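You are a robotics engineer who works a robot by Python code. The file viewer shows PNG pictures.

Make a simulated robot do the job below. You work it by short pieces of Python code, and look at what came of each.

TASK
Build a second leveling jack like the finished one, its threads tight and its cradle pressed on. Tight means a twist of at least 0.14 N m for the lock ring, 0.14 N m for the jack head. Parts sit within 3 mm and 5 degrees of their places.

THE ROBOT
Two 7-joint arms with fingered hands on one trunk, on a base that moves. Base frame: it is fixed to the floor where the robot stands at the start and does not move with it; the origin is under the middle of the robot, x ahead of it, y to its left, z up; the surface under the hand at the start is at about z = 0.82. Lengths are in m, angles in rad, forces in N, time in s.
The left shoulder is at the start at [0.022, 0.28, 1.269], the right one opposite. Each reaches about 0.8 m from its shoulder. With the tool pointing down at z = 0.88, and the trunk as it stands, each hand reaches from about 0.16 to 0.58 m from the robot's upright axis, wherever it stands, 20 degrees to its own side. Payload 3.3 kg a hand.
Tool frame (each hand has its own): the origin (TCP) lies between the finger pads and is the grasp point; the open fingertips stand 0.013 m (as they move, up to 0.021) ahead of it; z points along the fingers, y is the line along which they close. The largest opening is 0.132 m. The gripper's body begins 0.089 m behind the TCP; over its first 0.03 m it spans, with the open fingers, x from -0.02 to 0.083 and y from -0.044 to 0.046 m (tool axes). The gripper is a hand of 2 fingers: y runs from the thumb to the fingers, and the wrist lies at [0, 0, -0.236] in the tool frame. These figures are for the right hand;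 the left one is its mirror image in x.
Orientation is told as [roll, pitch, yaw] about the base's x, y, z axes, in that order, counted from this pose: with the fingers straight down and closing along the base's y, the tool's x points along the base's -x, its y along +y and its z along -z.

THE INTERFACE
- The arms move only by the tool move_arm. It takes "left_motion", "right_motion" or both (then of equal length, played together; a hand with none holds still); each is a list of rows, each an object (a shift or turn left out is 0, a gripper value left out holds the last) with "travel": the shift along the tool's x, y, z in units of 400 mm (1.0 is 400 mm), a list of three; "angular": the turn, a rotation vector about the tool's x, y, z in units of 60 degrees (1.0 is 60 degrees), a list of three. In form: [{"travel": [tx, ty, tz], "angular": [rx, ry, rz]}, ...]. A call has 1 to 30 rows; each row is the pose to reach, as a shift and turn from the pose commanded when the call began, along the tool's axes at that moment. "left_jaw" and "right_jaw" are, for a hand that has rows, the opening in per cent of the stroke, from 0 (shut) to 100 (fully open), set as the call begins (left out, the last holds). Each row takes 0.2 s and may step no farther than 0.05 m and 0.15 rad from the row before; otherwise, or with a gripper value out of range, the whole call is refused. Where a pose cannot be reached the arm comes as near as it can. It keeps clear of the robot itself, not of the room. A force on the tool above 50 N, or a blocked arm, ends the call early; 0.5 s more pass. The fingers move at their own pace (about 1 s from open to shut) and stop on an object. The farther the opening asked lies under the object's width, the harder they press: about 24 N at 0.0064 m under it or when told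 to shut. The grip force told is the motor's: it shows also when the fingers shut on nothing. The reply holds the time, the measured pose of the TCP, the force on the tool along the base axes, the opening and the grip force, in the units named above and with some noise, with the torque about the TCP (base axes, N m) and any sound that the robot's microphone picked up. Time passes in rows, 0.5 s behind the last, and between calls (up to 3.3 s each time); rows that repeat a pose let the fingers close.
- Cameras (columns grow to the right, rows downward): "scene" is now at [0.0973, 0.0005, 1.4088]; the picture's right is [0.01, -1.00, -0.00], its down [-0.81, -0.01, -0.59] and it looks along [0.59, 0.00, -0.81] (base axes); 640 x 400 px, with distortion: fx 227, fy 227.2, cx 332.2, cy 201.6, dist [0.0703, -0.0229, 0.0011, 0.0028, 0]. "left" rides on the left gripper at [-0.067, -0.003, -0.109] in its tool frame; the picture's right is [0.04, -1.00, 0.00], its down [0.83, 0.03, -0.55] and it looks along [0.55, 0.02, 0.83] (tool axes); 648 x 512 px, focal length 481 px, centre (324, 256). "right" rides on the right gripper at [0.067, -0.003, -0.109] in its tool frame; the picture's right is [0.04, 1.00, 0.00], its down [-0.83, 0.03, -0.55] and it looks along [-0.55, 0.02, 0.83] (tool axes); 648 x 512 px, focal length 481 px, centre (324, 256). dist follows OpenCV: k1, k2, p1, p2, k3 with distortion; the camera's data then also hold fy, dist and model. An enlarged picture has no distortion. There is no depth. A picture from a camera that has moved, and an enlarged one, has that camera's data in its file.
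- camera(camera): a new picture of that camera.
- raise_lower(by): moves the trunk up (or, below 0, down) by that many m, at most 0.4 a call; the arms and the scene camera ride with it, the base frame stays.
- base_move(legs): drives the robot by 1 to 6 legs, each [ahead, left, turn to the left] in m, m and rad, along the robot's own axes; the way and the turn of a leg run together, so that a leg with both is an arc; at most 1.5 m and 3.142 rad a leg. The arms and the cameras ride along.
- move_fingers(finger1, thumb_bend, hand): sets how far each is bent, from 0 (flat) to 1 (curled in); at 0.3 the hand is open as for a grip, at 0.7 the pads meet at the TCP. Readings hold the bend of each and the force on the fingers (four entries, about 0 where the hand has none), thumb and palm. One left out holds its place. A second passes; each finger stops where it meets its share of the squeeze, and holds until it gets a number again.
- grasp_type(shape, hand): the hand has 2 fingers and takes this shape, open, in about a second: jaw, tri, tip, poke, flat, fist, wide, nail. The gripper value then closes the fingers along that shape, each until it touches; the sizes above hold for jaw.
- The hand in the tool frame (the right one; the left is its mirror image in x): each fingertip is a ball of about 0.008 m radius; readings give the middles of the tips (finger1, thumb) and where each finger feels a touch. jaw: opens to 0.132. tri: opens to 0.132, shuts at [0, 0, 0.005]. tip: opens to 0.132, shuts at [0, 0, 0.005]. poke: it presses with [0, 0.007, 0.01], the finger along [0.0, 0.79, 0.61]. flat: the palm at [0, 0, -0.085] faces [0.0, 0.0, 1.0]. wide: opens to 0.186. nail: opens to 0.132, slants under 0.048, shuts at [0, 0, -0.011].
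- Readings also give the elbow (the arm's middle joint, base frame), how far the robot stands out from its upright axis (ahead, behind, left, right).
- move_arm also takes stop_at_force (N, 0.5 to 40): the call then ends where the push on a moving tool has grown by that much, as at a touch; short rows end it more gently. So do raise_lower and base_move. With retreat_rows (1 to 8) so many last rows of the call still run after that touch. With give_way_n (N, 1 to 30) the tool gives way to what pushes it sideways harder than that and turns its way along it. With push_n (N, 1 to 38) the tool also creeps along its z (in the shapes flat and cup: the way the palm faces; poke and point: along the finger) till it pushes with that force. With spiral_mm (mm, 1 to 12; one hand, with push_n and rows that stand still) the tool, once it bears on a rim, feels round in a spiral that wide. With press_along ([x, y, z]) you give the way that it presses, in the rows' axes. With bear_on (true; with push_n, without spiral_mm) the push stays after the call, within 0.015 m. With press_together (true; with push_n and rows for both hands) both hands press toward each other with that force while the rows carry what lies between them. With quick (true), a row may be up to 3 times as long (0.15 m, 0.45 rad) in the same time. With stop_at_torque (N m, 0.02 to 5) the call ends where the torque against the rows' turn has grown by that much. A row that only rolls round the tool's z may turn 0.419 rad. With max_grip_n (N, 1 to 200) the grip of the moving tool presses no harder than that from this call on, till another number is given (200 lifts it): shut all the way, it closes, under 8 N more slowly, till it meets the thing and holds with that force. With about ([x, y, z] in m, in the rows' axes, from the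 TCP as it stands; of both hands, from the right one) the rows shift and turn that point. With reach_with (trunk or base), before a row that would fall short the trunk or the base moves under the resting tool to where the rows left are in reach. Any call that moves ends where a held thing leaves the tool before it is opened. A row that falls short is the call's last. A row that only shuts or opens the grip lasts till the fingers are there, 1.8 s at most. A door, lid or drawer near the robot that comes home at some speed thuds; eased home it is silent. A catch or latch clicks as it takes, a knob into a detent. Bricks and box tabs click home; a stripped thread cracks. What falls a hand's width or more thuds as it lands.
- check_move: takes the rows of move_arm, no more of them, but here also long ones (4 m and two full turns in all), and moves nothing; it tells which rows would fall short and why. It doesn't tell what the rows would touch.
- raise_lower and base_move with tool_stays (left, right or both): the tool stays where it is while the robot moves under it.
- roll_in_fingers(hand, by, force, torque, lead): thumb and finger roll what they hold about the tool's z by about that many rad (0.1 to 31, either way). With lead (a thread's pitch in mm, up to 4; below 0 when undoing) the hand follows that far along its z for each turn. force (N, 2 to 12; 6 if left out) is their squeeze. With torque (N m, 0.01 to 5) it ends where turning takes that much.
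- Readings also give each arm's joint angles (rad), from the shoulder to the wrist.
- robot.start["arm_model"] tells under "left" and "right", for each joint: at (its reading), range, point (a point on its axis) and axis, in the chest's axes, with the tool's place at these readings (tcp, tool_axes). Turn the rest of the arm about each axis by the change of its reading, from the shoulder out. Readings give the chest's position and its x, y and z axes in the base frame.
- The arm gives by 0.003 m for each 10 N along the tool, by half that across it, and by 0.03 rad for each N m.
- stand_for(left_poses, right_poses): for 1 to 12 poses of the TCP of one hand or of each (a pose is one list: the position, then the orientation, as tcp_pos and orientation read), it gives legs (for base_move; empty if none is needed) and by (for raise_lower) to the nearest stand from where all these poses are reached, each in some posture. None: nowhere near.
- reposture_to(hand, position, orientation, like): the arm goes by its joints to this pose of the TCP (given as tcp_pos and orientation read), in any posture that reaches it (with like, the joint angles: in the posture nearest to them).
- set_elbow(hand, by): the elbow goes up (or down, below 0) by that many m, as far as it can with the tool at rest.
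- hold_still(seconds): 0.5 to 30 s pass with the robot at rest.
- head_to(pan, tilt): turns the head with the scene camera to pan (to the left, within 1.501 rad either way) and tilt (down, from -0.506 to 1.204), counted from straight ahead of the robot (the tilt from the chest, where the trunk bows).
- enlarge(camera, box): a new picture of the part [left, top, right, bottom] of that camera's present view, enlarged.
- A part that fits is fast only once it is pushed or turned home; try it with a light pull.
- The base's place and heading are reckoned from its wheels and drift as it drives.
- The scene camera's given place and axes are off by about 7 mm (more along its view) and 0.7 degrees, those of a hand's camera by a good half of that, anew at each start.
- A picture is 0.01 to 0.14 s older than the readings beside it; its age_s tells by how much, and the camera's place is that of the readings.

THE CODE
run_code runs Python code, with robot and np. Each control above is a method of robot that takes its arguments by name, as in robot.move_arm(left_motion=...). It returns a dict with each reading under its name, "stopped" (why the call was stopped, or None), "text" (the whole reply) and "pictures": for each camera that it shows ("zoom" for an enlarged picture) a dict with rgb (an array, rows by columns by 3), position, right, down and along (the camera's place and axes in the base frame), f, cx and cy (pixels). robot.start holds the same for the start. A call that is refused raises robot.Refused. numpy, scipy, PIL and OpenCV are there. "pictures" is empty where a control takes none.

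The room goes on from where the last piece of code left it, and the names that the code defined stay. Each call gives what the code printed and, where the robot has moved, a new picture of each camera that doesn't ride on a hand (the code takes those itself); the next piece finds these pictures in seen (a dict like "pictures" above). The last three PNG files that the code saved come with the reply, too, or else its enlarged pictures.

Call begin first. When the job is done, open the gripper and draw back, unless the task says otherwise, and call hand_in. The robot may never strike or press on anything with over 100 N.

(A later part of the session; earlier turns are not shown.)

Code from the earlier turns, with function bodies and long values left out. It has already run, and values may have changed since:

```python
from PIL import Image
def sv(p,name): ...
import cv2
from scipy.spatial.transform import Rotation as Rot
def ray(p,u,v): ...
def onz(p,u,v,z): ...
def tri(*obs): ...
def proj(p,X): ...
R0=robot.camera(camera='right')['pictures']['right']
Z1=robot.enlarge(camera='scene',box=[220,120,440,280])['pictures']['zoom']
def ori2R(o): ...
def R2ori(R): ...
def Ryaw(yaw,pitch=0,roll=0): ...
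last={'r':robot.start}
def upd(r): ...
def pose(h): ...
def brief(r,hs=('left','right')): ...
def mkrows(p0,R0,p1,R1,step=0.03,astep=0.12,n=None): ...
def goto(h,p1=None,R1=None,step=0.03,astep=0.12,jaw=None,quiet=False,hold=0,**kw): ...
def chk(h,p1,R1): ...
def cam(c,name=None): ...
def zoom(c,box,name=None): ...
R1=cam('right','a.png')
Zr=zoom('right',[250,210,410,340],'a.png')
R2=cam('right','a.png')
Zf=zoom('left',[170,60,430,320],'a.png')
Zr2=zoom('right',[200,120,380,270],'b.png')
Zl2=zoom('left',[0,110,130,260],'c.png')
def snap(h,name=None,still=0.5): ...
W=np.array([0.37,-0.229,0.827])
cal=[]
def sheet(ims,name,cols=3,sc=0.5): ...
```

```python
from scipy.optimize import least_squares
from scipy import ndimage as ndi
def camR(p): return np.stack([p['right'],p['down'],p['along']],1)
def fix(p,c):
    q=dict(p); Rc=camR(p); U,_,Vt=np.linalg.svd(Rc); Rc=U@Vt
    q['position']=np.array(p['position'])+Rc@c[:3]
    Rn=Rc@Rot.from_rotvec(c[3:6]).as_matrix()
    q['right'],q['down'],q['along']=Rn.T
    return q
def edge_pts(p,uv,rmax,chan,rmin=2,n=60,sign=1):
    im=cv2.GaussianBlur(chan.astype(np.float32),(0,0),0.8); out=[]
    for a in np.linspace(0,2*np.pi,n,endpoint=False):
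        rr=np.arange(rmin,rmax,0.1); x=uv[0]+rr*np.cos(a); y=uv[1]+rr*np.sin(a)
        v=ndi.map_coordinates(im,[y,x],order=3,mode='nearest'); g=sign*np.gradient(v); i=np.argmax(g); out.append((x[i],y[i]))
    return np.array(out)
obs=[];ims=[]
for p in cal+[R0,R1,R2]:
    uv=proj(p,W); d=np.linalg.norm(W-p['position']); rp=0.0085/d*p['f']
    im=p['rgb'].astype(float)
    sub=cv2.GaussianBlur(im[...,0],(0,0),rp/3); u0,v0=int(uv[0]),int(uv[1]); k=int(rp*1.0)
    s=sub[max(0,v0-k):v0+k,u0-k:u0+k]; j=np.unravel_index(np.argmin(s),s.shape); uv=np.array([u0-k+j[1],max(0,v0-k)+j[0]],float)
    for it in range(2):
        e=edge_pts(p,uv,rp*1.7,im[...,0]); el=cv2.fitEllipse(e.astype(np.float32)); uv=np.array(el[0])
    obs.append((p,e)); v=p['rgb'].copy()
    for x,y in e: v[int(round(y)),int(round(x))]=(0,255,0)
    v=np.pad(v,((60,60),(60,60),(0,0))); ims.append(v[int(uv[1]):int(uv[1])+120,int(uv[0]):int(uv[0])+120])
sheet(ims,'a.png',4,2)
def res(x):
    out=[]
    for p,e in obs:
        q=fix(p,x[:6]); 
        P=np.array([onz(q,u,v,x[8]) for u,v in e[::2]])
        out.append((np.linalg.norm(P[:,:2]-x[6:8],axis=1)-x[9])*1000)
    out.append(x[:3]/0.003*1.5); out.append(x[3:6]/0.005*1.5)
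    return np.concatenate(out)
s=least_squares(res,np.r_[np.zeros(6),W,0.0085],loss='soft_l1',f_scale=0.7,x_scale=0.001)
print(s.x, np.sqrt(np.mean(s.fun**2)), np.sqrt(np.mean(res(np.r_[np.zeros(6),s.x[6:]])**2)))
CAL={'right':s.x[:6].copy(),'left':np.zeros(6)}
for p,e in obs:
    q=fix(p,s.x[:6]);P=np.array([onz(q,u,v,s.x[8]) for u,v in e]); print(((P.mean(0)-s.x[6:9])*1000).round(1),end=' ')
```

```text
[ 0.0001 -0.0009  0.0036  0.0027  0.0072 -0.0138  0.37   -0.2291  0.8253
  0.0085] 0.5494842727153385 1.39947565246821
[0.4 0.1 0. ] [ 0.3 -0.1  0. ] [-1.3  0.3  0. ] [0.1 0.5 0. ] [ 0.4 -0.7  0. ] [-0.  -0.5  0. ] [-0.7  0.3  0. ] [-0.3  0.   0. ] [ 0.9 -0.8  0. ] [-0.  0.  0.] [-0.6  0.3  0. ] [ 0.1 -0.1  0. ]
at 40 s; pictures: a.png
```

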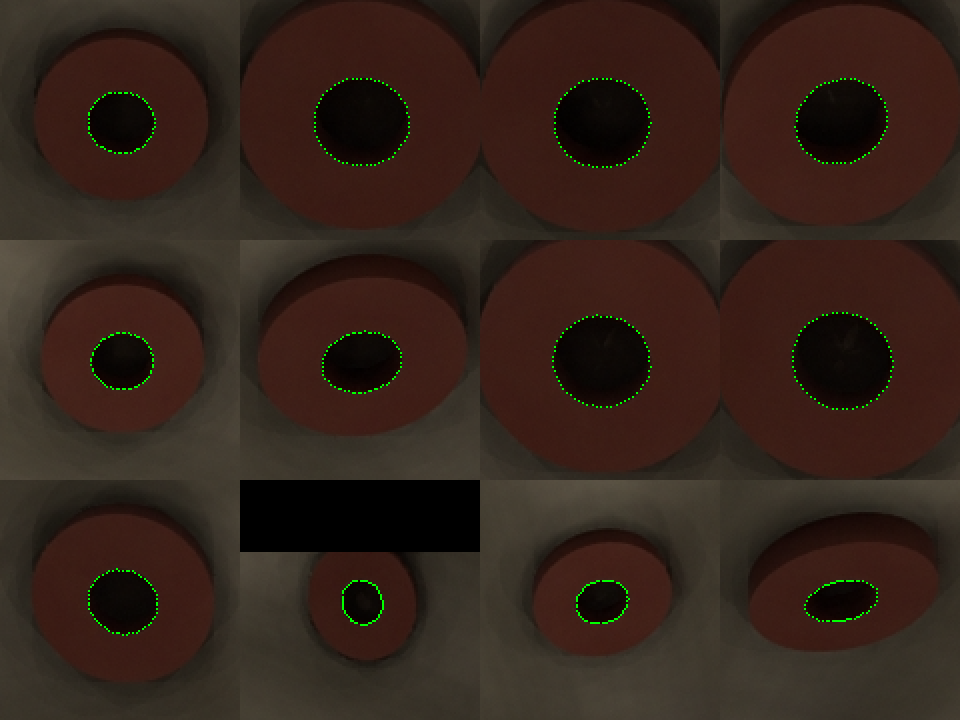

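```python
FR=lambda p: fix(p,CAL['right'])
print('ring',tri((FR(Zr),287,234),(FR(Zr2),308,196)))
print('wire roller corner',tri((FR(Zr),405,288),(FR(Zr2),420,272)))
print('wire far corner',tri((FR(Zr),160,325),(FR(Zr2),142,268)))
sheet([cal[1]['rgb'],cal[2]['rgb']],'a.png',2,1)
nv=np.array([np.cos(np.radians(-20.5)),np.sin(np.radians(-20.5)),0]); tv=np.array([-nv[1],nv[0],0]); ez=np.array([0,0,1.])
goto('right',[0.42,-0.30,0.90],Ryaw(70,0),jaw=0)
goto('right',[0.42,-0.30,0.845])
r=goto('right',[0.42,-0.30,0.82],step=0.002,stop_at_force=3)
print(r['right_fingertips'],r['right_finger forces'])
r=upd(robot.hold_still(seconds=1)); brief(r,('right',))
goto('right',[0.42,-0.30,0.88])
```

```text
ring (array([ 0.4919, -0.1699,  0.828 ]), [0.0005, 0.0005])
wire roller corner (array([ 0.4747, -0.1507,  0.8376]), [0.0001, 0.0001])
wire far corner (array([ 0.5224, -0.175 ,  0.8426]), [0.0015, 0.0015])
t=43.0 stopped=None
 right p=[ 0.4204 -0.2996  0.9004] o(deg)=[ 0.   0.3 69.8] F=[0.3, -0.5, -1.0] M=[-0.06, -0.03, 0.0] w=0.0842 gf=0.1
t=43.9 stopped=None
 right p=[ 0.4195 -0.3016  0.8439] o(deg)=[-0.2  0.3 70. ] F=[-0.5, 0.0, 0.5] M=[0.0, -0.01, 0.01] w=0.0677 gf=0.1
t=45.8 stopped=stopped in row 7 (right hand): the force on the tool changed by as much as was asked; the commanded pose now lies on the row's line, as far along as the tool got
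 right p=[ 0.4216 -0.3001  0.8355] o(deg)=[-0.2  0.3 70. ] F=[0.9, 0.5, -0.7] M=[-0.01, 0.0, 0.04] w=0.0189 gf=21.3
[[-0.0005, -0.0182, -0.0089], [-0.0001, -0.0293, 0.0029]] [0.0, 0.1, 0.0, 0.0, 0.0, 0.0]
t=46.8 stopped=None
 right p=[ 0.4217 -0.3001  0.8352] o(deg)=[-0.2  0.3 70. ] F=[0.1, 0.4, -0.1] M=[-0.03, -0.03, 0.0] w=0.0052 gf=0.1
t=47.7 stopped=None
 right p=[ 0.4199 -0.3018  0.8799] o(deg)=[-0.2  0.2 70. ] F=[0.5, -0.3, 1.1] M=[0.02, 0.0, 0.0] w=0.0000 gf=24.0
at 48 s; pictures: scene, a.png
```

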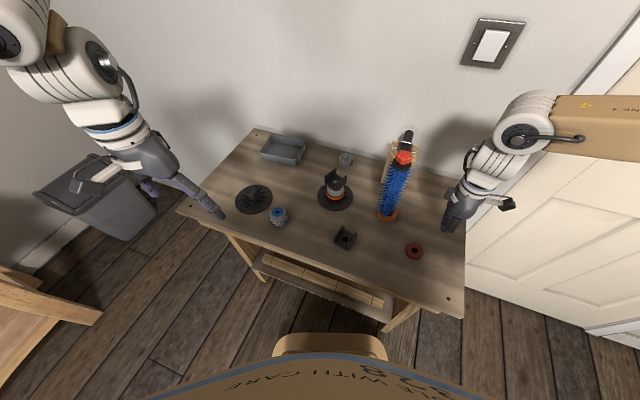

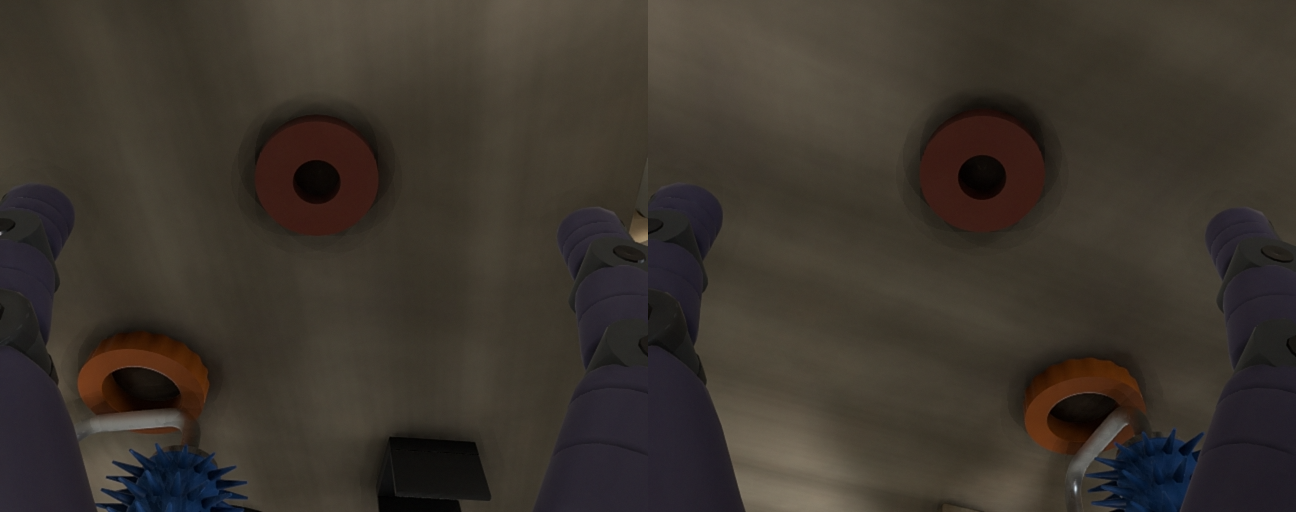

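```python
r=upd(robot.hold_still(seconds=1)); print(r['text'])
goto('right',[0.42,-0.30,0.842])
r=goto('right',[0.42,-0.30,0.82],step=0.001,stop_at_force=3)
print(r['right_fingertips'],r['right_finger forces'])
r=upd(robot.hold_still(seconds=1)); brief(r,('right',));print(r['right_fingertips'],r['right_finger forces'])
goto('right',[0.42,-0.30,0.88])
p=snap('right','a.png')
```

```text
clock: 48.7
left_tcp_pos: [0.3601, 0.2697, 1.0499]
left_orientation: [0.006, -0.008, 2.788]
left_contact_force: [-0.9, -0.5, 0.0]
left_mean force: [-0.24, 0.15, 0.04]
left_moment: [0.05, 0.02, 0.01]
left_gripper_width: 0.1318
left_gripper_force: 0.0
left_shape: jaw
left_bend: [0.3, 0.3]
left_finger forces: [0.1, 0.1, 0.0, 0.0, 0.0, 0.1]
left_fingertips: [[-0.0002, 0.0735, 0.0051], [0.0, -0.0753, 0.005]]
left_joint angles: [2.201, 0.63, -2.094, 2.005, -1.241, 0.394, 0.958]
left_elbow: [0.2342, 0.4318, 1.4012]
right_tcp_pos: [0.42, -0.3018, 0.8795]
right_orientation: [-0.003, 0.006, 1.221]
right_contact_force: [0.2, 0.0, -0.5]
right_mean force: [0.0, -0.12, -0.21]
right_moment: [-0.02, 0.02, 0.02]
right_gripper_width: 0.0
right_gripper_force: 23.9
right_shape: jaw
right_bend: [0.72, 0.71]
right_finger forces: [0.1, 0.0, 0.0, 0.1, 0.0, 0.0]
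right_fingertips: [[0.0001, 0.0027, 0.005], [0.0007, -0.0076, 0.004]]
right_joint angles: [1.616, 0.602, -1.997, 1.525, -1.168, 0.038, -0.293]
right_elbow: [0.2755, -0.4222, 1.2649]
trunk travel left (down, up): [-0.55, 0.211]
robot x, y, heading: [0.0003, -0.0029, -0.001]
stands out: [0.472, 0.28, 0.503, 0.498]
chest position: [0.0072, -0.0012, 1.2691]
chest axes: [[0.9999, 0.0, -0.0145], [0.0, 1.0, 0.0001], [0.0145, -0.0001, 0.9999]]
head pan, tilt: [0.007, 0.934]
t=49.5 stopped=None
 right p=[ 0.4199 -0.2996  0.8429] o(deg)=[-0.1  0.3 70. ] F=[-0.3, 0.1, 0.8] M=[-0.04, 0.01, 0.0] w=0.0000 gf=24.1
t=52.3 stopped=stopped in row 11 (right hand): the force on the tool changed by as much as was asked; the commanded pose now lies on the row's line, as far along as the tool got
 right p=[ 0.4188 -0.2982  0.8348] o(deg)=[-0.2  0.3 70. ] F=[-0.3, 0.0, 1.8] M=[0.0, -0.02, 0.02] w=0.0000 gf=24.7
[[0.0001, 0.0027, 0.005], [0.0007, -0.0076, 0.004]] [0.0, 0.0, 0.0, 0.0, 0.1, 0.0]
t=53.3 stopped=None
 right p=[ 0.4183 -0.2982  0.8348] o(deg)=[-0.2  0.3 70. ] F=[0.8, -0.5, 0.9] M=[0.0, -0.02, 0.02] w=0.0000 gf=24.5
[[0.0001, 0.0027, 0.005], [0.0007, -0.0076, 0.004]] [0.1, 0.1, 0.1, 0.1, 0.0, 0.0]
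t=54.2 stopped=None
 right p=[ 0.4189 -0.3013  0.879 ] o(deg)=[-0.2  0.2 69.8] F=[-0.4, 0.2, 0.3] M=[-0.01, -0.02, 0.01] w=0.0000 gf=23.8
at 55 s; pictures: scene, a.png
```

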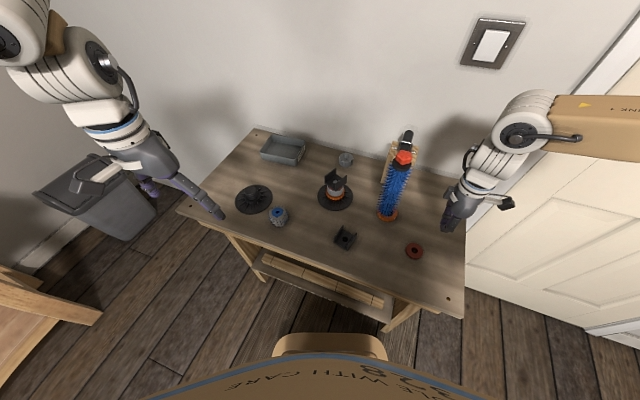

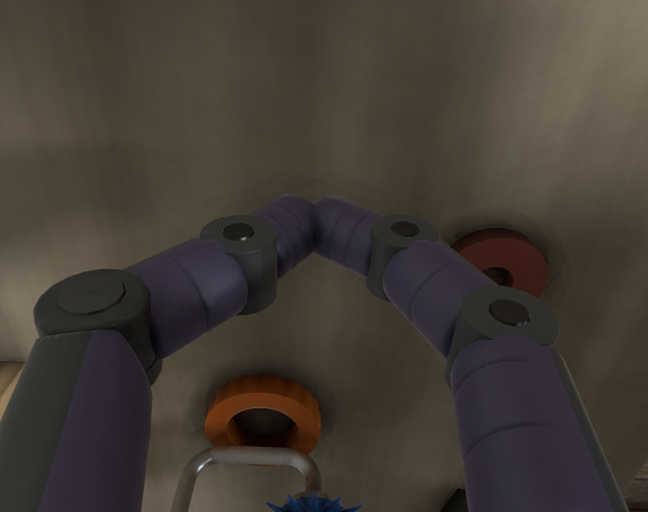

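```python
ring=np.array([0.4919,-0.1699,0.830])
Rd=Ryaw(69.5,-40)
ball=np.array([0,-0.0025,0.0045])
tgt=ring-0.021*tv+0.008*ez-Rd@ball
goto('right',tgt-0.04*tv+0.04*ez,Rd)
goto('right',tgt-0.004*tv+0.012*ez,Rd,step=0.01,stop_at_force=4)
p=snap('right','a.png'); z=zoom('scene',[350,170,450,250],'b.png')
```

```text
t=56.4 stopped=None
 right p=[ 0.4688 -0.228   0.8818] o(deg)=[  0.2 -40.   69.6] F=[0.0, -0.1, 0.3] M=[0.0, 0.0, -0.01] w=0.0000 gf=24.4
t=58.6 stopped=None
 right p=[ 0.4814 -0.1959  0.8529] o(deg)=[ -0.1 -40.1  69.4] F=[0.4, -0.3, 0.2] M=[0.01, -0.05, 0.02] w=0.0000 gf=23.8
at 59 s; pictures: scene, a.png, b.png
```

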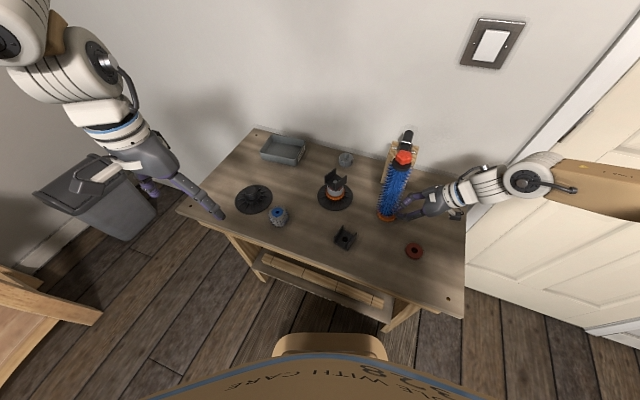

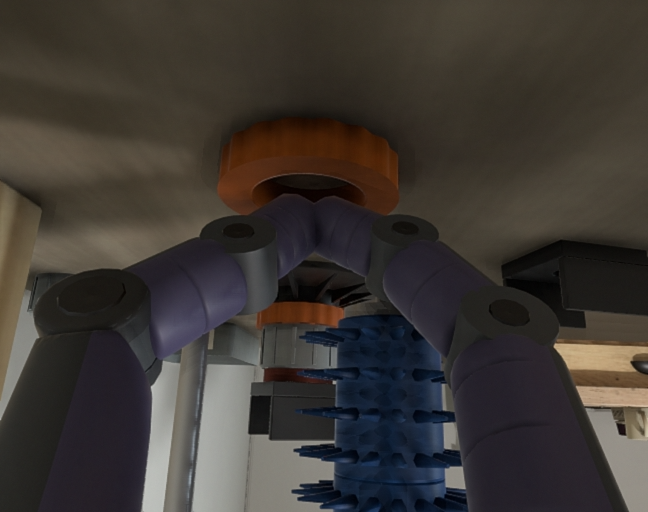

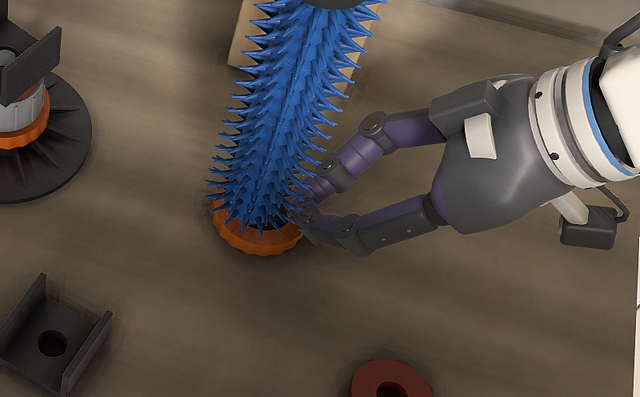

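```python
r=goto('right',tgt-0.006*ez+0.001*tv,Rd,step=0.0015,stop_at_force=3)
p0,R0_=pose('right')
dn=(R0_.T@(-ez)).tolist()
r=goto('right',p0-0.02*tv,R0_,step=0.003,push_n=4,press_along=dn)
print(r['right_finger forces'])
p=snap('right','a.png'); z=zoom('scene',[350,170,450,250],'b.png')
```

```text
t=61.6 stopped=stopped in row 10 (right hand): the force on the tool changed by as much as was asked; the commanded pose now lies on the row's line, as far along as the tool got
 right p=[ 0.4808 -0.1922  0.8438] o(deg)=[ -0.2 -40.1  69.4] F=[0.0, -0.7, 1.0] M=[0.03, 0.0, 0.01] w=0.0000 gf=24.2
t=63.5 stopped=None
 right p=[ 0.474  -0.211   0.8443] o(deg)=[ -0.2 -40.4  69.5] F=[0.6, 0.1, 4.5] M=[0.04, -0.01, -0.02] w=0.0000 gf=24.0
[0.1, 0.0, 0.1, 0.1, 0.0, 0.0]
at 64 s; pictures: scene, a.png, b.png
```

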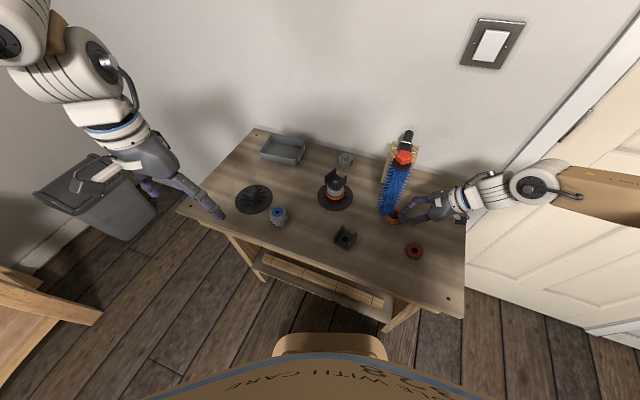

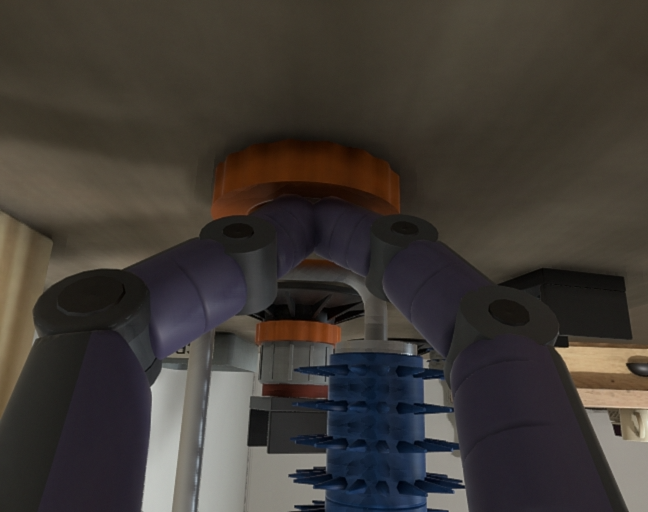

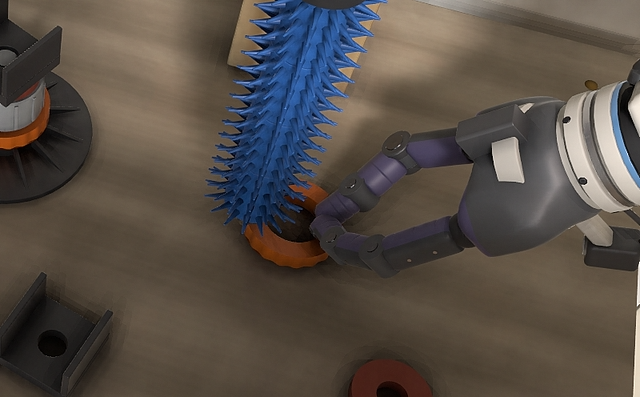

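```python
p0,R0_=pose('right')
r=goto('right',p0-0.08*tv,R0_,step=0.005,push_n=4,press_along=dn)
p0,_=pose('right')
goto('right',p0+0.04*ez,Rd,step=0.01)
ring=ring-0.1*tv
goto('right',[ring[0],ring[1],0.885],Ryaw(69.5,0),jaw=75,hold=8)
pa=snap('right','a.png',still=1); print(last['r']['right_fingertips'],last['r']['right_gripper_width'])
```

```text
t=67.5 stopped=None
 right p=[ 0.446  -0.2854  0.8435] o(deg)=[ -0.2 -40.4  69.5] F=[1.1, 1.4, 4.1] M=[0.03, 0.02, -0.04] w=0.0000 gf=24.8
t=69.0 stopped=None
 right p=[ 0.4445 -0.2853  0.8825] o(deg)=[  0.3 -39.8  69.2] F=[-0.2, -0.7, 0.1] M=[0.02, -0.02, 0.02] w=0.0000 gf=24.2
t=72.0 stopped=None
 right p=[ 0.4576 -0.2629  0.8858] o(deg)=[ 0.   0.  69.5] F=[0.3, 0.5, 0.2] M=[-0.01, -0.01, -0.02] w=0.0974 gf=0.1
[[-0.0002, 0.0572, 0.0055], [0.0, -0.0583, 0.0048]] 0.0974
at 73 s; pictures: scene, a.png
```

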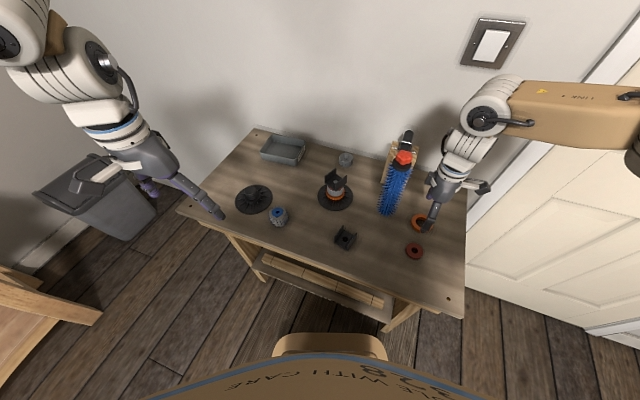

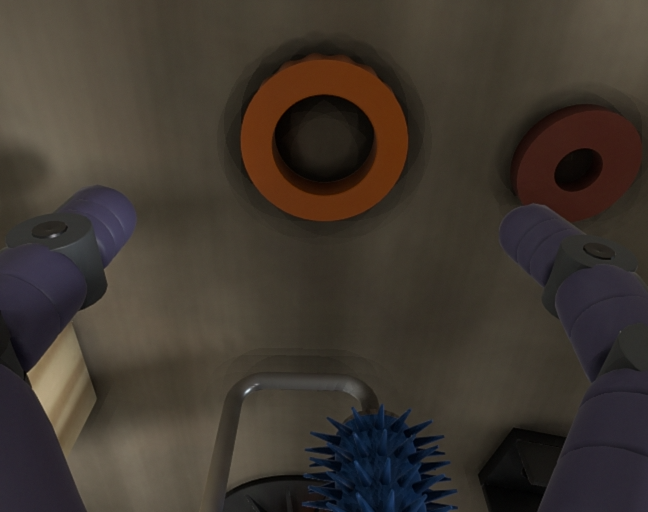

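```python
def fitcirc(p,e,z):
    P=np.array([onz(p,u,v,z) for u,v in e])[:,:2]
    s=least_squares(lambda x:np.linalg.norm(P-x[:2],axis=1)-x[2],np.r_[P.mean(0),0.02],loss='soft_l1',f_scale=0.0003)
    return s.x,np.median(np.abs(s.fun))
im=pa['rgb'].astype(float)
e=edge_pts(pa,(324,140),100,im[...,0]-im[...,2],rmin=65,sign=-1)
print(fitcirc(FR(pa),e[:31],0.831))
e2=edge_pts(pa,(324,145),60,im[...,0],rmin=35,sign=1)
print(fitcirc(FR(pa),e2,0.831))
r=upd(robot.head_to(pan=1.2,tilt=0.9)); SL=cam('scene','a.png')
r=upd(robot.head_to(pan=0,tilt=1.2)); SD=cam('scene','b.png')
r=upd(robot.head_to(pan=0,tilt=0.93))
```

```text
(array([ 0.4543, -0.2695,  0.029 ]), np.float64(2.1292701831421984e-05))
(array([ 0.4543, -0.2694,  0.0182]), np.float64(2.3574701974204623e-05))
at 78 s; pictures: scene, a.png, b.png
```

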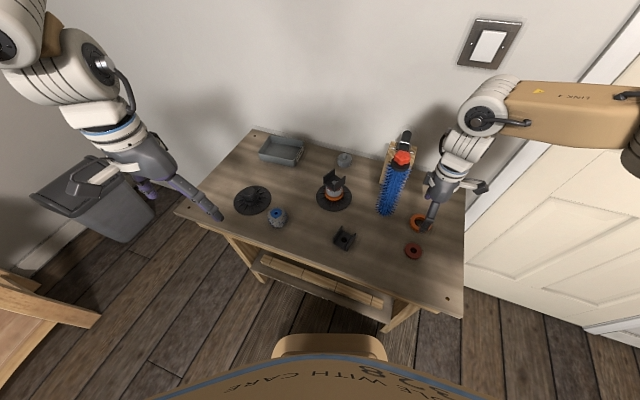

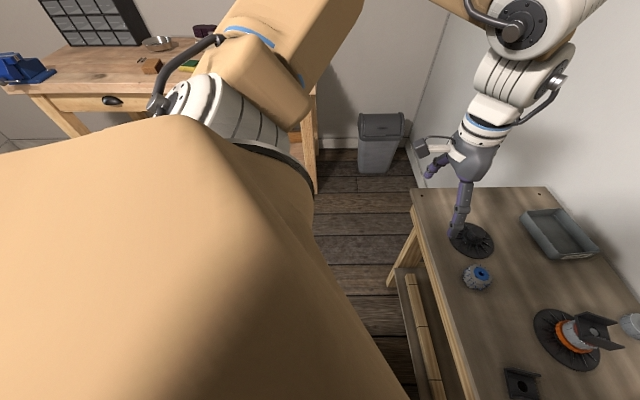

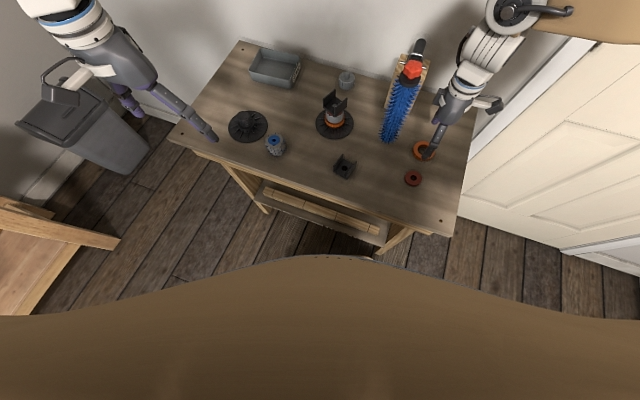

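```python
print('bench leg',onz(SL,317,195,0),'bin',onz(SL,372,172,0),'table leg',onz(SL,392,286,0))
ring=np.array([0.4543,-0.2695,0.831])
Rg=Ryaw(69.5)
goto('right',[ring[0],ring[1],0.86],Rg,jaw=54,hold=8)
print(last['r']['right_fingertips'])
goto('right',[ring[0],ring[1],0.842],Rg,step=0.005,hold=2)
r=goto('right',[ring[0],ring[1],0.829],Rg,step=0.001,stop_at_force=3)
print(r['right_fingertips'])
p=snap('right','a.png'); brief(last['r'],('right',))
```

```text
bench leg [0.3578 1.2285 0.    ] bin [0.8941 1.3017 0.    ] table leg [0.5488 0.3815 0.    ]
t=79.6 stopped=None
 right p=[ 0.4538 -0.2709  0.8597] o(deg)=[ 0.   0.  69.5] F=[-0.9, 0.5, -0.2] M=[-0.01, -0.01, 0.0] w=0.0714 gf=0.0
[[0.0001, 0.0441, 0.0049], [0.0002, -0.044, 0.0047]]
t=80.9 stopped=None
 right p=[ 0.4536 -0.2695  0.8409] o(deg)=[ 0.1  0.1 69.5] F=[-0.3, -0.2, 0.3] M=[0.0, 0.03, 0.01] w=0.0712 gf=0.0
t=83.3 stopped=stopped in row 10 (right hand): the force on the tool changed by as much as was asked; the commanded pose now lies on the row's line, as far along as the tool got
 right p=[ 0.4555 -0.2698  0.8347] o(deg)=[ 0.1  0.  69.5] F=[-0.3, 0.3, 1.5] M=[-0.03, 0.05, -0.03] w=0.0707 gf=0.0
[[0.0001, 0.0429, 0.0045], [0.0002, -0.044, 0.0047]]
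t=83.8 stopped=None
 right p=[ 0.4555 -0.2698  0.8347] o(deg)=[ 0.1  0.  69.5] F=[-0.2, 0.5, 1.0] M=[0.03, 0.05, 0.02] w=0.0707 gf=0.0
at 84 s; pictures: scene, a.png
```

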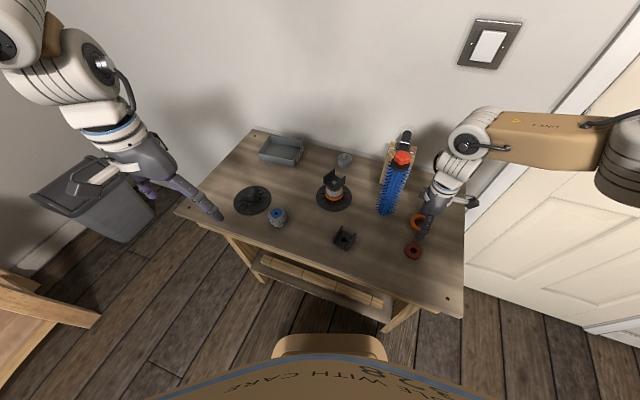

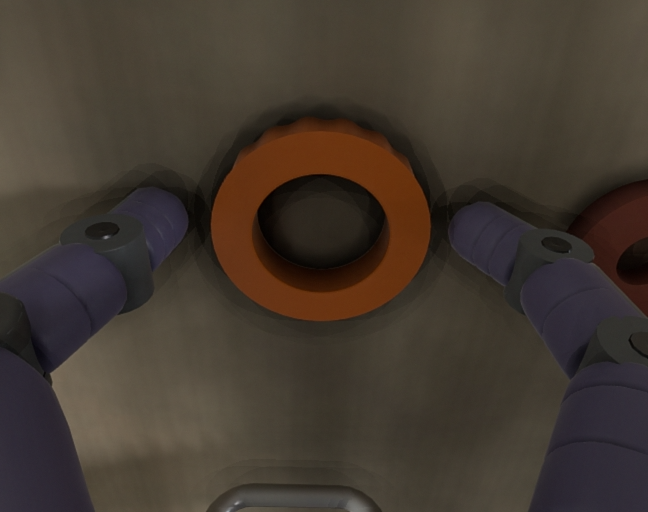

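```python
def still(h,n=5,jaw=None,quiet=False,**kw):
    a={h+'_motion':[{'travel':[0,0,0],'angular':[0,0,0]}]*n}
    if jaw is not None:a[h+'_jaw']=jaw
    r=upd(robot.move_arm(**a,**kw))
    if not quiet: brief(r,(h,)); print('  tips',r[h+'_fingertips'],r[h+'_finger forces'])
    return r
def rel(h,d=(0,0,0),rv=(0,0,0),n=None,step=0.01,astep=0.12,jaw=None,quiet=False,hold=0,**kw):
    # shift d and turn rv (world axes) from the commanded pose
    p0,R0=pose(h)
    rows=mkrows(p0,R0,p0+np.array(d,float),Rot.from_rotvec(rv).as_matrix()@R0,step,astep,n)
    a={h+'_motion':rows+[rows[-1]]*hold}
    if jaw is not None:a[h+'_jaw']=jaw
    r=upd(robot.move_arm(**a,**kw))
    if not quiet: brief(r,(h,))
    return r
rel('right',(0,0,0.0005))
still('right',8,jaw=0,max_grip_n=12)
rel('right',(0,0,0.03),step=0.006)
pg=snap('right','a.png'); print(last['r']['text'])
```

```text
t=84.2 stopped=None
 right p=[ 0.455  -0.2698  0.8351] o(deg)=[ 0.1  0.1 69.5] F=[1.0, -0.2, 0.0] M=[0.03, 0.0, 0.01] w=0.0712 gf=0.1
t=87.0 stopped=None
 right p=[ 0.4551 -0.2697  0.8352] o(deg)=[ 0.   0.  69.5] F=[0.1, -0.6, 0.7] M=[-0.01, -0.01, 0.01] w=0.0507 gf=12.2
  tips [[0.0004, 0.0331, 0.0052], [-0.0005, -0.0327, 0.0054]] [11.5, 0.0, 0.1, 0.1, 11.5, 0.0]
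t=88.6 stopped=None
 right p=[ 0.4556 -0.2688  0.8652] o(deg)=[ 0.   0.  69.5] F=[-0.2, 0.8, 0.9] M=[-0.01, 0.0, -0.02] w=0.0507 gf=12.3
clock: 89.1
left_tcp_pos: [0.3596, 0.27, 1.0499]
left_orientation: [0.007, -0.007, 2.79]
left_contact_force: [0.3, -0.2, 0.2]
left_mean force: [-0.21, -0.15, -0.08]
left_moment: [0.0, 0.01, 0.03]
left_gripper_width: 0.1318
left_gripper_force: 0.0
left_shape: jaw
left_bend: [0.3, 0.3]
left_finger forces: [0.0, 0.0, 0.0, 0.0, 0.0, 0.1]
left_fingertips: [[-0.0002, 0.0735, 0.0051], [0.0, -0.0753, 0.005]]
left_joint angles: [2.201, 0.63, -2.094, 2.007, -1.241, 0.393, 0.958]
left_elbow: [0.2342, 0.4318, 1.4012]
right_tcp_pos: [0.4555, -0.2687, 0.8653]
right_orientation: [0.0, 0.0, 1.213]
right_contact_force: [-0.3, 0.3, 0.0]
right_mean force: [-0.23, -0.13, -0.57]
right_moment: [0.01, -0.01, -0.03]
right_gripper_width: 0.0507
right_gripper_force: 12.1
right_shape: jaw
right_bend: [0.54, 0.55]
right_finger forces: [11.5, 0.0, 0.0, 0.0, 11.6, 0.0]
right_fingertips: [[0.0004, 0.0331, 0.0052], [-0.0005, -0.0327, 0.0054]]
right_touch: [[0.0, 0.0293, 0.0053], [0.0003, -0.0271, 0.0058]]
right_joint angles: [1.522, 0.435, -1.913, 1.232, -1.203, 0.066, -0.394]
right_elbow: [0.2955, -0.3794, 1.242]
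trunk travel left (down, up): [-0.55, 0.211]
robot x, y, heading: [0.0003, -0.0029, -0.001]
stands out: [0.524, 0.28, 0.503, 0.453]
chest position: [0.0072, 0.0004, 1.2687]
chest axes: [[0.9999, 0.0, -0.0147], [0.0, 1.0, -0.0001], [0.0147, 0.0001, 0.9999]]
head pan, tilt: [0.0, 0.93]
at 89 s; pictures: scene, a.png
```

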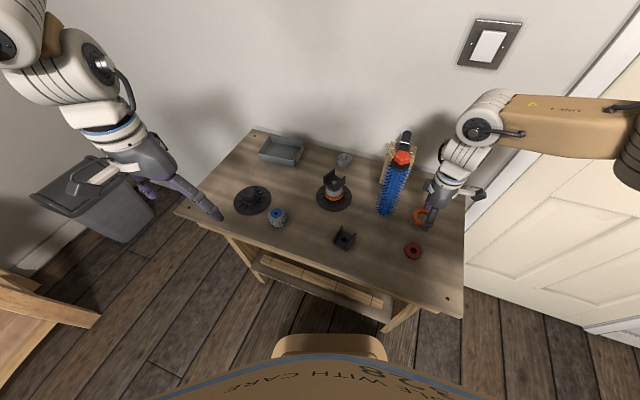

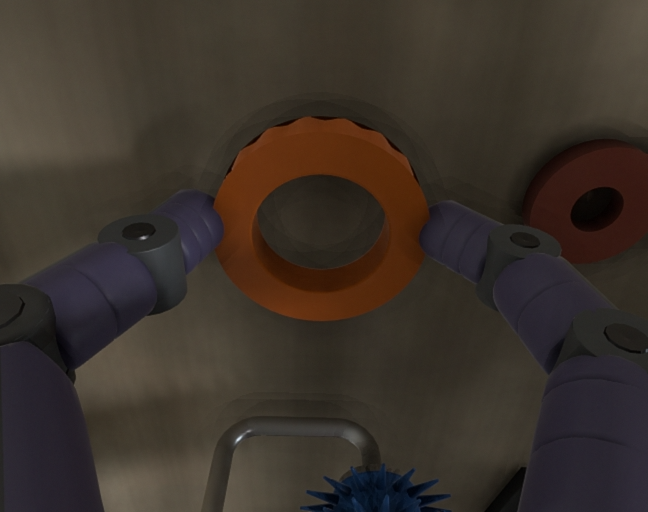

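```python
def inhand_ring(p,ztop=0.004):
    im=p['rgb'].astype(float)
    e=edge_pts(p,(322,228),80,im[...,0],rmin=45,sign=1)
    q=FR(p); q2=dict(q); q2['position']=p['R'].T@(q['position']-p['tcp'])
    for k in('right','down','along'): q2[k]=p['R'].T@q[k]
    return fitcirc(q2,e,ztop)
print(inhand_ring(pg))
goto('right',[0.40,-0.29,0.95],Rg)
goto('right',[0.30,-0.27,1.12],Ryaw(40))
goto('left',[0.30,0.27,1.08],Ryaw(160))
r=upd(robot.base_move(legs=[[0.42*tv[0],0.42*tv[1],0]])); print(r['text'])
```

```text
(array([ 0.0005, -0.0008,  0.0181]), np.float64(0.00012792784464369863))
t=90.4 stopped=None
 right p=[ 0.4003 -0.2903  0.9497] o(deg)=[-0.1 -0.1 69.5] F=[0.1, -0.4, 0.1] M=[0.01, 0.01, 0.02] w=0.0506 gf=11.8
t=92.3 stopped=None
 right p=[ 0.2988 -0.2702  1.1195] o(deg)=[-0.3  0.2 40.3] F=[0.6, 0.4, 0.4] M=[-0.02, 0.03, -0.01] w=0.0506 gf=12.5
t=94.0 stopped=None
 left p=[0.3    0.2684 1.0795] o(deg)=[  0.2  -0.1 159.9] F=[0.0, 0.2, 0.3] M=[0.01, 0.0, -0.02] w=0.1318 gf=0.0
clock: 96.7
left_tcp_pos: [0.4414, 0.6591, 1.0804]
left_orientation: [0.004, 0.0, 2.791]
left_contact_force: [0.4, -0.1, 0.5]
left_moment: [0.06, -0.01, -0.05]
left_gripper_width: 0.1318
left_gripper_force: 0.2
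left_shape: jaw
left_bend: [0.3, 0.3]
left_finger forces: [0.1, 0.0, 0.1, 0.1, 0.0, 0.0]
left_fingertips: [[-0.0002, 0.0735, 0.0051], [0.0, -0.0753, 0.005]]
left_joint angles: [2.375, 0.709, -2.068, 2.292, -1.22, 0.471, 1.164]
left_elbow: [0.3376, 0.8435, 1.4298]
right_tcp_pos: [0.4414, 0.1214, 1.1186]
right_orientation: [-0.002, 0.006, 0.707]
right_contact_force: [-0.1, 0.4, -0.4]
right_moment: [-0.01, -0.02, -0.02]
right_gripper_width: 0.0506
right_gripper_force: 12.0
right_shape: jaw
right_bend: [0.54, 0.55]
right_finger forces: [11.6, 0.0, 0.1, 0.0, 11.4, 0.1]
right_fingertips: [[0.0004, 0.0331, 0.0052], [-0.0005, -0.0327, 0.0054]]
right_touch: [[0.0002, 0.0289, 0.0057], [-0.0004, -0.0268, 0.0051]]
right_joint angles: [2.492, 0.691, -2.059, 2.246, -1.258, 0.611, 0.773]
right_elbow: [0.3204, -0.0534, 1.4521]
trunk travel left (down, up): [-0.55, 0.211]
robot x, y, heading: [0.1414, 0.3924, 0.003]
stands out: [0.352, 0.306, 0.521, 0.518]
chest position: [0.1466, 0.3911, 1.2691]
chest axes: [[0.9999, 0.0039, -0.0133], [-0.0038, 1.0, 0.0008], [0.0133, -0.0008, 0.9999]]
head pan, tilt: [0.0, 0.93]
at 97 s; pictures: scene
```

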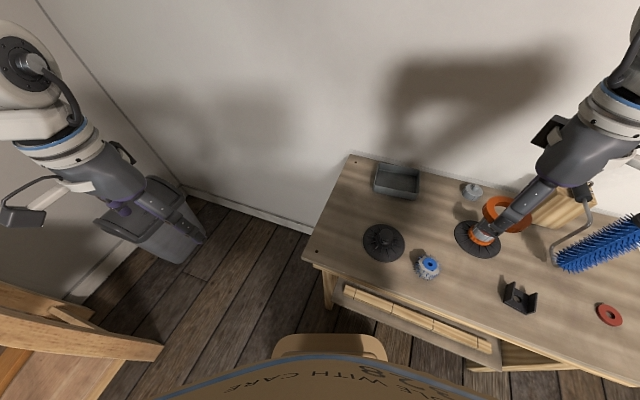

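```python
B=np.array([0.54,0.246,0.868])
bv=[]
for yaw,dist,z in [(0,0.10,0.93),(80,0.10,0.94),(160,0.09,0.93)]:
    a=np.radians(yaw); P=B-dist*np.array([np.cos(a),np.sin(a),0]); P[2]=z
    if yaw==0: goto('right',[P[0],P[1],1.05],Ryaw(20),quiet=True)
    else: goto('right',[P[0],P[1],0.98],Ryaw(yaw),quiet=True)
    r=goto('right',P,Ryaw(yaw))
    p=snap('right'); uv=proj(FR(p),B-[0,0,0.015]); z=zoom('right',[uv[0]-125,min(uv[1]-100,312),uv[0]+125,min(uv[1]+100,512)]); bv.append((p,z))
for i,n in enumerate('abc'): sv(bv[i][1],n+'.png')
```

```text
t=99.7 stopped=None
 right p=[0.4396 0.2458 0.9314] o(deg)=[-0.3  0.2 -0.2] F=[0.5, 0.4, 0.0] M=[0.02, 0.0, -0.01] w=0.0507 gf=11.7
t=104.0 stopped=None
 right p=[0.5226 0.1491 0.9422] o(deg)=[ 0.1  0.  79.9] F=[0.3, 0.3, -0.1] M=[-0.01, 0.01, -0.01] w=0.0507 gf=12.0
t=108.7 stopped=None
 right p=[0.6241 0.2154 0.9303] o(deg)=[  0.2   0.2 160. ] F=[0.0, 0.2, -0.8] M=[-0.01, -0.01, 0.02] w=0.0507 gf=11.9
at 109 s; pictures: scene, a.png, b.png, c.png
```

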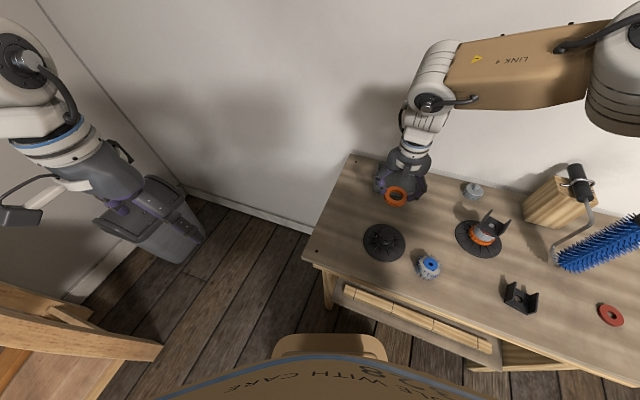

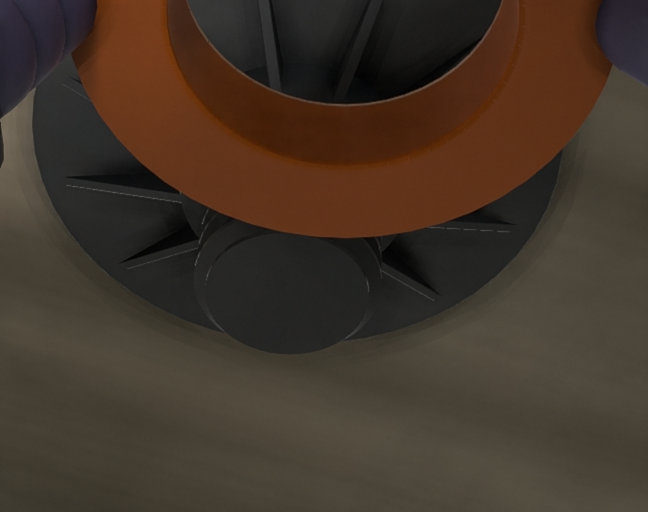

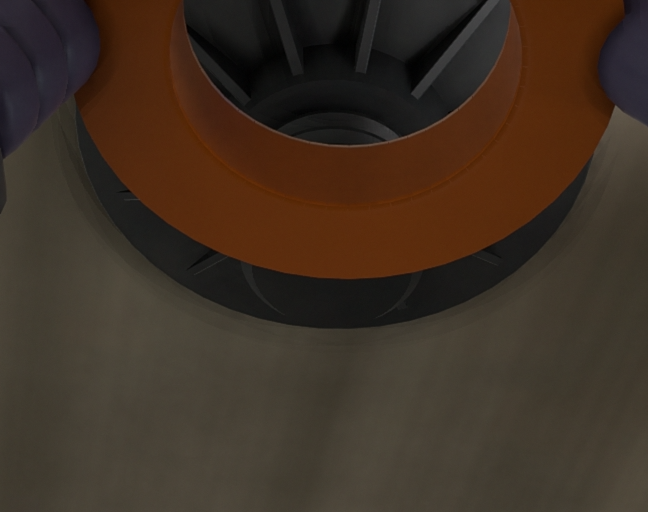

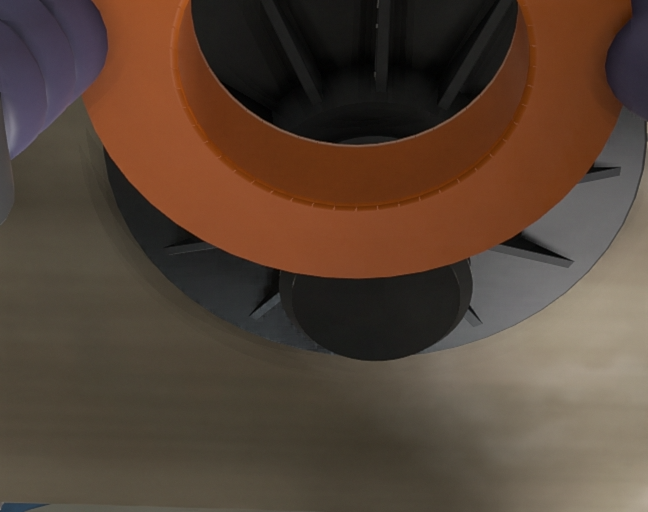

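```python
pts=[[(206,285),(209,305),(222,328),(250,347),(290,354),(320,349),(347,335),(364,312),(369,290),(360,262),(212,265),(228,247)],
[(253,275),(262,298),(283,315),(380,315),(400,298),(410,277)],
[(292,290),(297,318),(315,341),(345,356),(378,360),(410,355),(438,338),(455,315),(460,290),(455,268)]]
def fitmulti(obs,x0):
    def res(x):
        return np.concatenate([np.linalg.norm(np.array([onz(p,u,v,x[2]) for u,v in e])[:,:2]-x[:2],axis=1)-x[3] for p,e in obs])*1000
    s=least_squares(res,x0,x_scale=0.001); return s.x,np.sqrt(np.mean(s.fun**2))
x,e=fitmulti([(FR(b[1]),q) for b,q in zip(bv,pts)],[0.54,0.246,0.868,0.015]); print(x,e)
for b,q in zip(bv,pts): print(fitcirc(FR(b[1]),q,x[2]))
B=x[:3].copy()
# flange
print(fitcirc(FR(bv[0][1]),[(33,130),(50,200),(100,265),(170,315),(400,326),(480,283),(540,215),(561,160)],0.824))
print(fitcirc(FR(bv[2][1]),[(104,150),(125,220),(180,290),(260,337),(470,342),(560,290),(620,215),(644,150)],0.824))
# finished stack heights from the left camera
F=np.array([0.555,-0.010,0])
def heightat(p,u,v,c,r):
    o,d=ray(p,u,v); dh=d[:2]; oc=o[:2]-c[:2]; A=dh@dh;Bq=2*oc@dh;C=oc@oc-r*r
    t=(-Bq-np.sqrt(Bq*Bq-4*A*C))/(2*A); return (o+t*d)[2]
Fc=(onz(Zf,112,118,0.824)+onz(Zf,521,125,0.824))/2; print(Fc,np.linalg.norm(onz(Zf,112,118,0.824)-onz(Zf,521,125,0.824)))
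for n,v,r_ in [('flange bot',21,.055),('flange top',35,.055),('ring bot',150,.029),('ring top',194,.029),('head bot',202,.025),('head top',299,.025)]:
    print(n,heightat(Zf,320,v,Fc,r_))
```

```text
[0.5378 0.238  0.866  0.0157] 1.0606400652369592
(array([0.5382, 0.2392, 0.0156]), np.float64(0.00022639665629005726))
(array([0.5374, 0.2389, 0.0154]), np.float64(6.938929003088255e-05))
(array([0.5378, 0.2363, 0.0156]), np.float64(0.00011498542774139153))
(array([0.5365, 0.2391, 0.057 ]), np.float64(0.00015299703593966638))
(array([0.5385, 0.2364, 0.0566]), np.float64(0.0003471228800112497))
[ 0.5491 -0.0127  0.824 ] 0.11268021380685342
flange bot 0.8284732880291749
flange top 0.831842907747931
ring bot 0.8462861302720672
ring top 0.8575789790873743
head bot 0.8579475284889526
head top 0.882436264813359
at 109 s; pictures: none, as the robot has not moved
```

```python
off=np.array([0.0005,-0.0008,0])
Rs=Ryaw(160)
P=B-Rs@off
goto('right',[P[0],P[1],0.92],Rs,step=0.02)
goto('right',[P[0],P[1],0.888],Rs,step=0.005,hold=2)
p=snap('right','a.png'); z=zoom('right',[200,110,450,330],'b.png'); z['tcp'],z['R']=p['tcp'],p['R']
print(inhand_ring(p)); print(last['r']['right_joint angles']); brief(last['r'],('right',))
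zs=zoom('scene',[340,200,430,280],'c.png')
```

```text
t=110.7 stopped=None
 right p=[0.5369 0.2354 0.9202] o(deg)=[ -0.1  -0.2 159.9] F=[-0.4, 0.4, -0.7] M=[0.0, 0.04, 0.04] w=0.0507 gf=12.0
t=112.5 stopped=None
 right p=[0.5354 0.2377 0.8882] o(deg)=[  0.   -0.3 160. ] F=[-0.1, -0.9, -0.1] M=[-0.02, -0.02, 0.0] w=0.0504 gf=12.3
(array([-0.0004, -0.0002,  0.0181]), np.float64(0.00023282110636885407))
[1.726, 0.199, -2.129, 1.599, -1.035, 0.129, -1.395]
t=113.0 stopped=None
 right p=[0.5354 0.2378 0.8884] o(deg)=[ -0.1  -0.3 160. ] F=[-0.1, -1.3, -0.7] M=[0.02, -0.01, -0.03] w=0.0504 gf=12.1
at 113 s; pictures: scene, a.png, b.png, c.png
```

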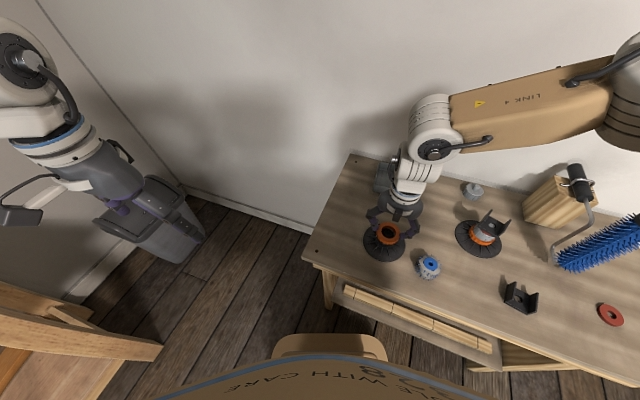

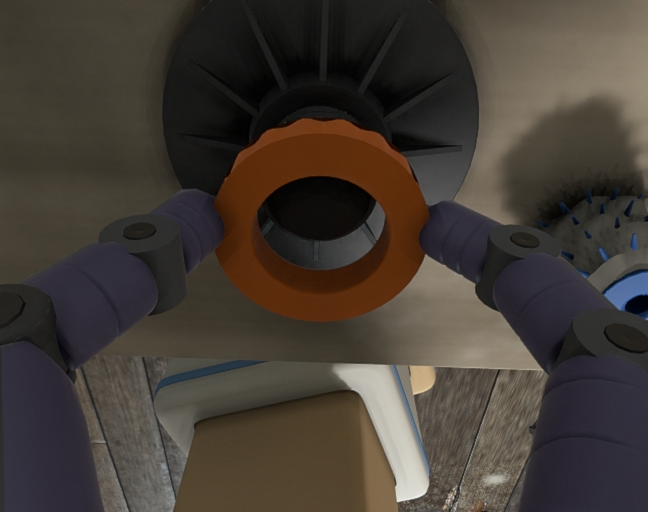

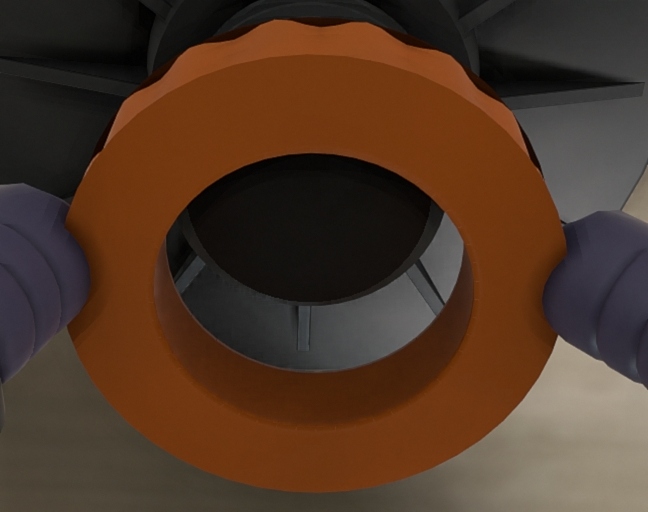

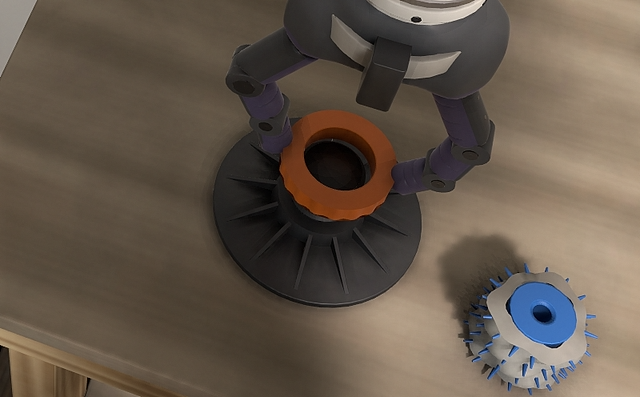

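```python
q=FR(z)
pp=[(190,212),(200,243),(230,278),(270,298),(310,303),(350,296),(395,270),(422,238),(431,205)]
for zz in (0.864,0.866,0.868,0.870): print(zz,fitcirc(q,pp,zz))
rb=[(165,250),(180,305),(220,348),(270,368),(315,373),(370,364),(420,335),(455,285),(463,245)]
rt=[(154,290),(165,235),(200,190),(260,160),(320,153),(380,163),(440,205),(468,255),(472,310),(440,378),(380,418),(310,428),(240,412),(180,365)]
for zz in (0.871,0.873,0.875): print('rb',zz,fitcirc(q,rb,zz))
for zz in (0.883,0.885): print('rt',zz,fitcirc(q,rt,zz))
print(fitcirc(FR(p),[(163,100),(168,60),(185,22),(170,160),(185,195),(479,110),(472,60),(450,15),(470,170),(457,203)],0.824))
print(p['tcp'])
```

```text
0.864 (array([0.5378, 0.2384, 0.0157]), np.float64(0.00014300210739666072))
0.866 (array([0.5387, 0.2381, 0.0155]), np.float64(0.0001409385758986692))
0.868 (array([0.5397, 0.2378, 0.0152]), np.float64(0.00013886959015640965))
0.87 (array([0.5406, 0.2375, 0.015 ]), np.float64(0.0001367934794507461))
rb 0.871 (array([0.5339, 0.239 , 0.0188]), np.float64(5.2777646025868596e-05))
rb 0.873 (array([0.535 , 0.2387, 0.0185]), np.float64(5.2332965933887116e-05))
rb 0.875 (array([0.536 , 0.2383, 0.0181]), np.float64(5.18759873474918e-05))
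rt 0.883 (array([0.534 , 0.2387, 0.0187]), np.float64(0.00010747972690624413))
rt 0.885 (array([0.5352, 0.2383, 0.0184]), np.float64(0.00010556756624505864))
(array([0.5404, 0.2373, 0.0578]), np.float64(0.0004210543893341974))
[0.5354 0.2378 0.8884]
at 113 s; pictures: none, as the robot has not moved
```

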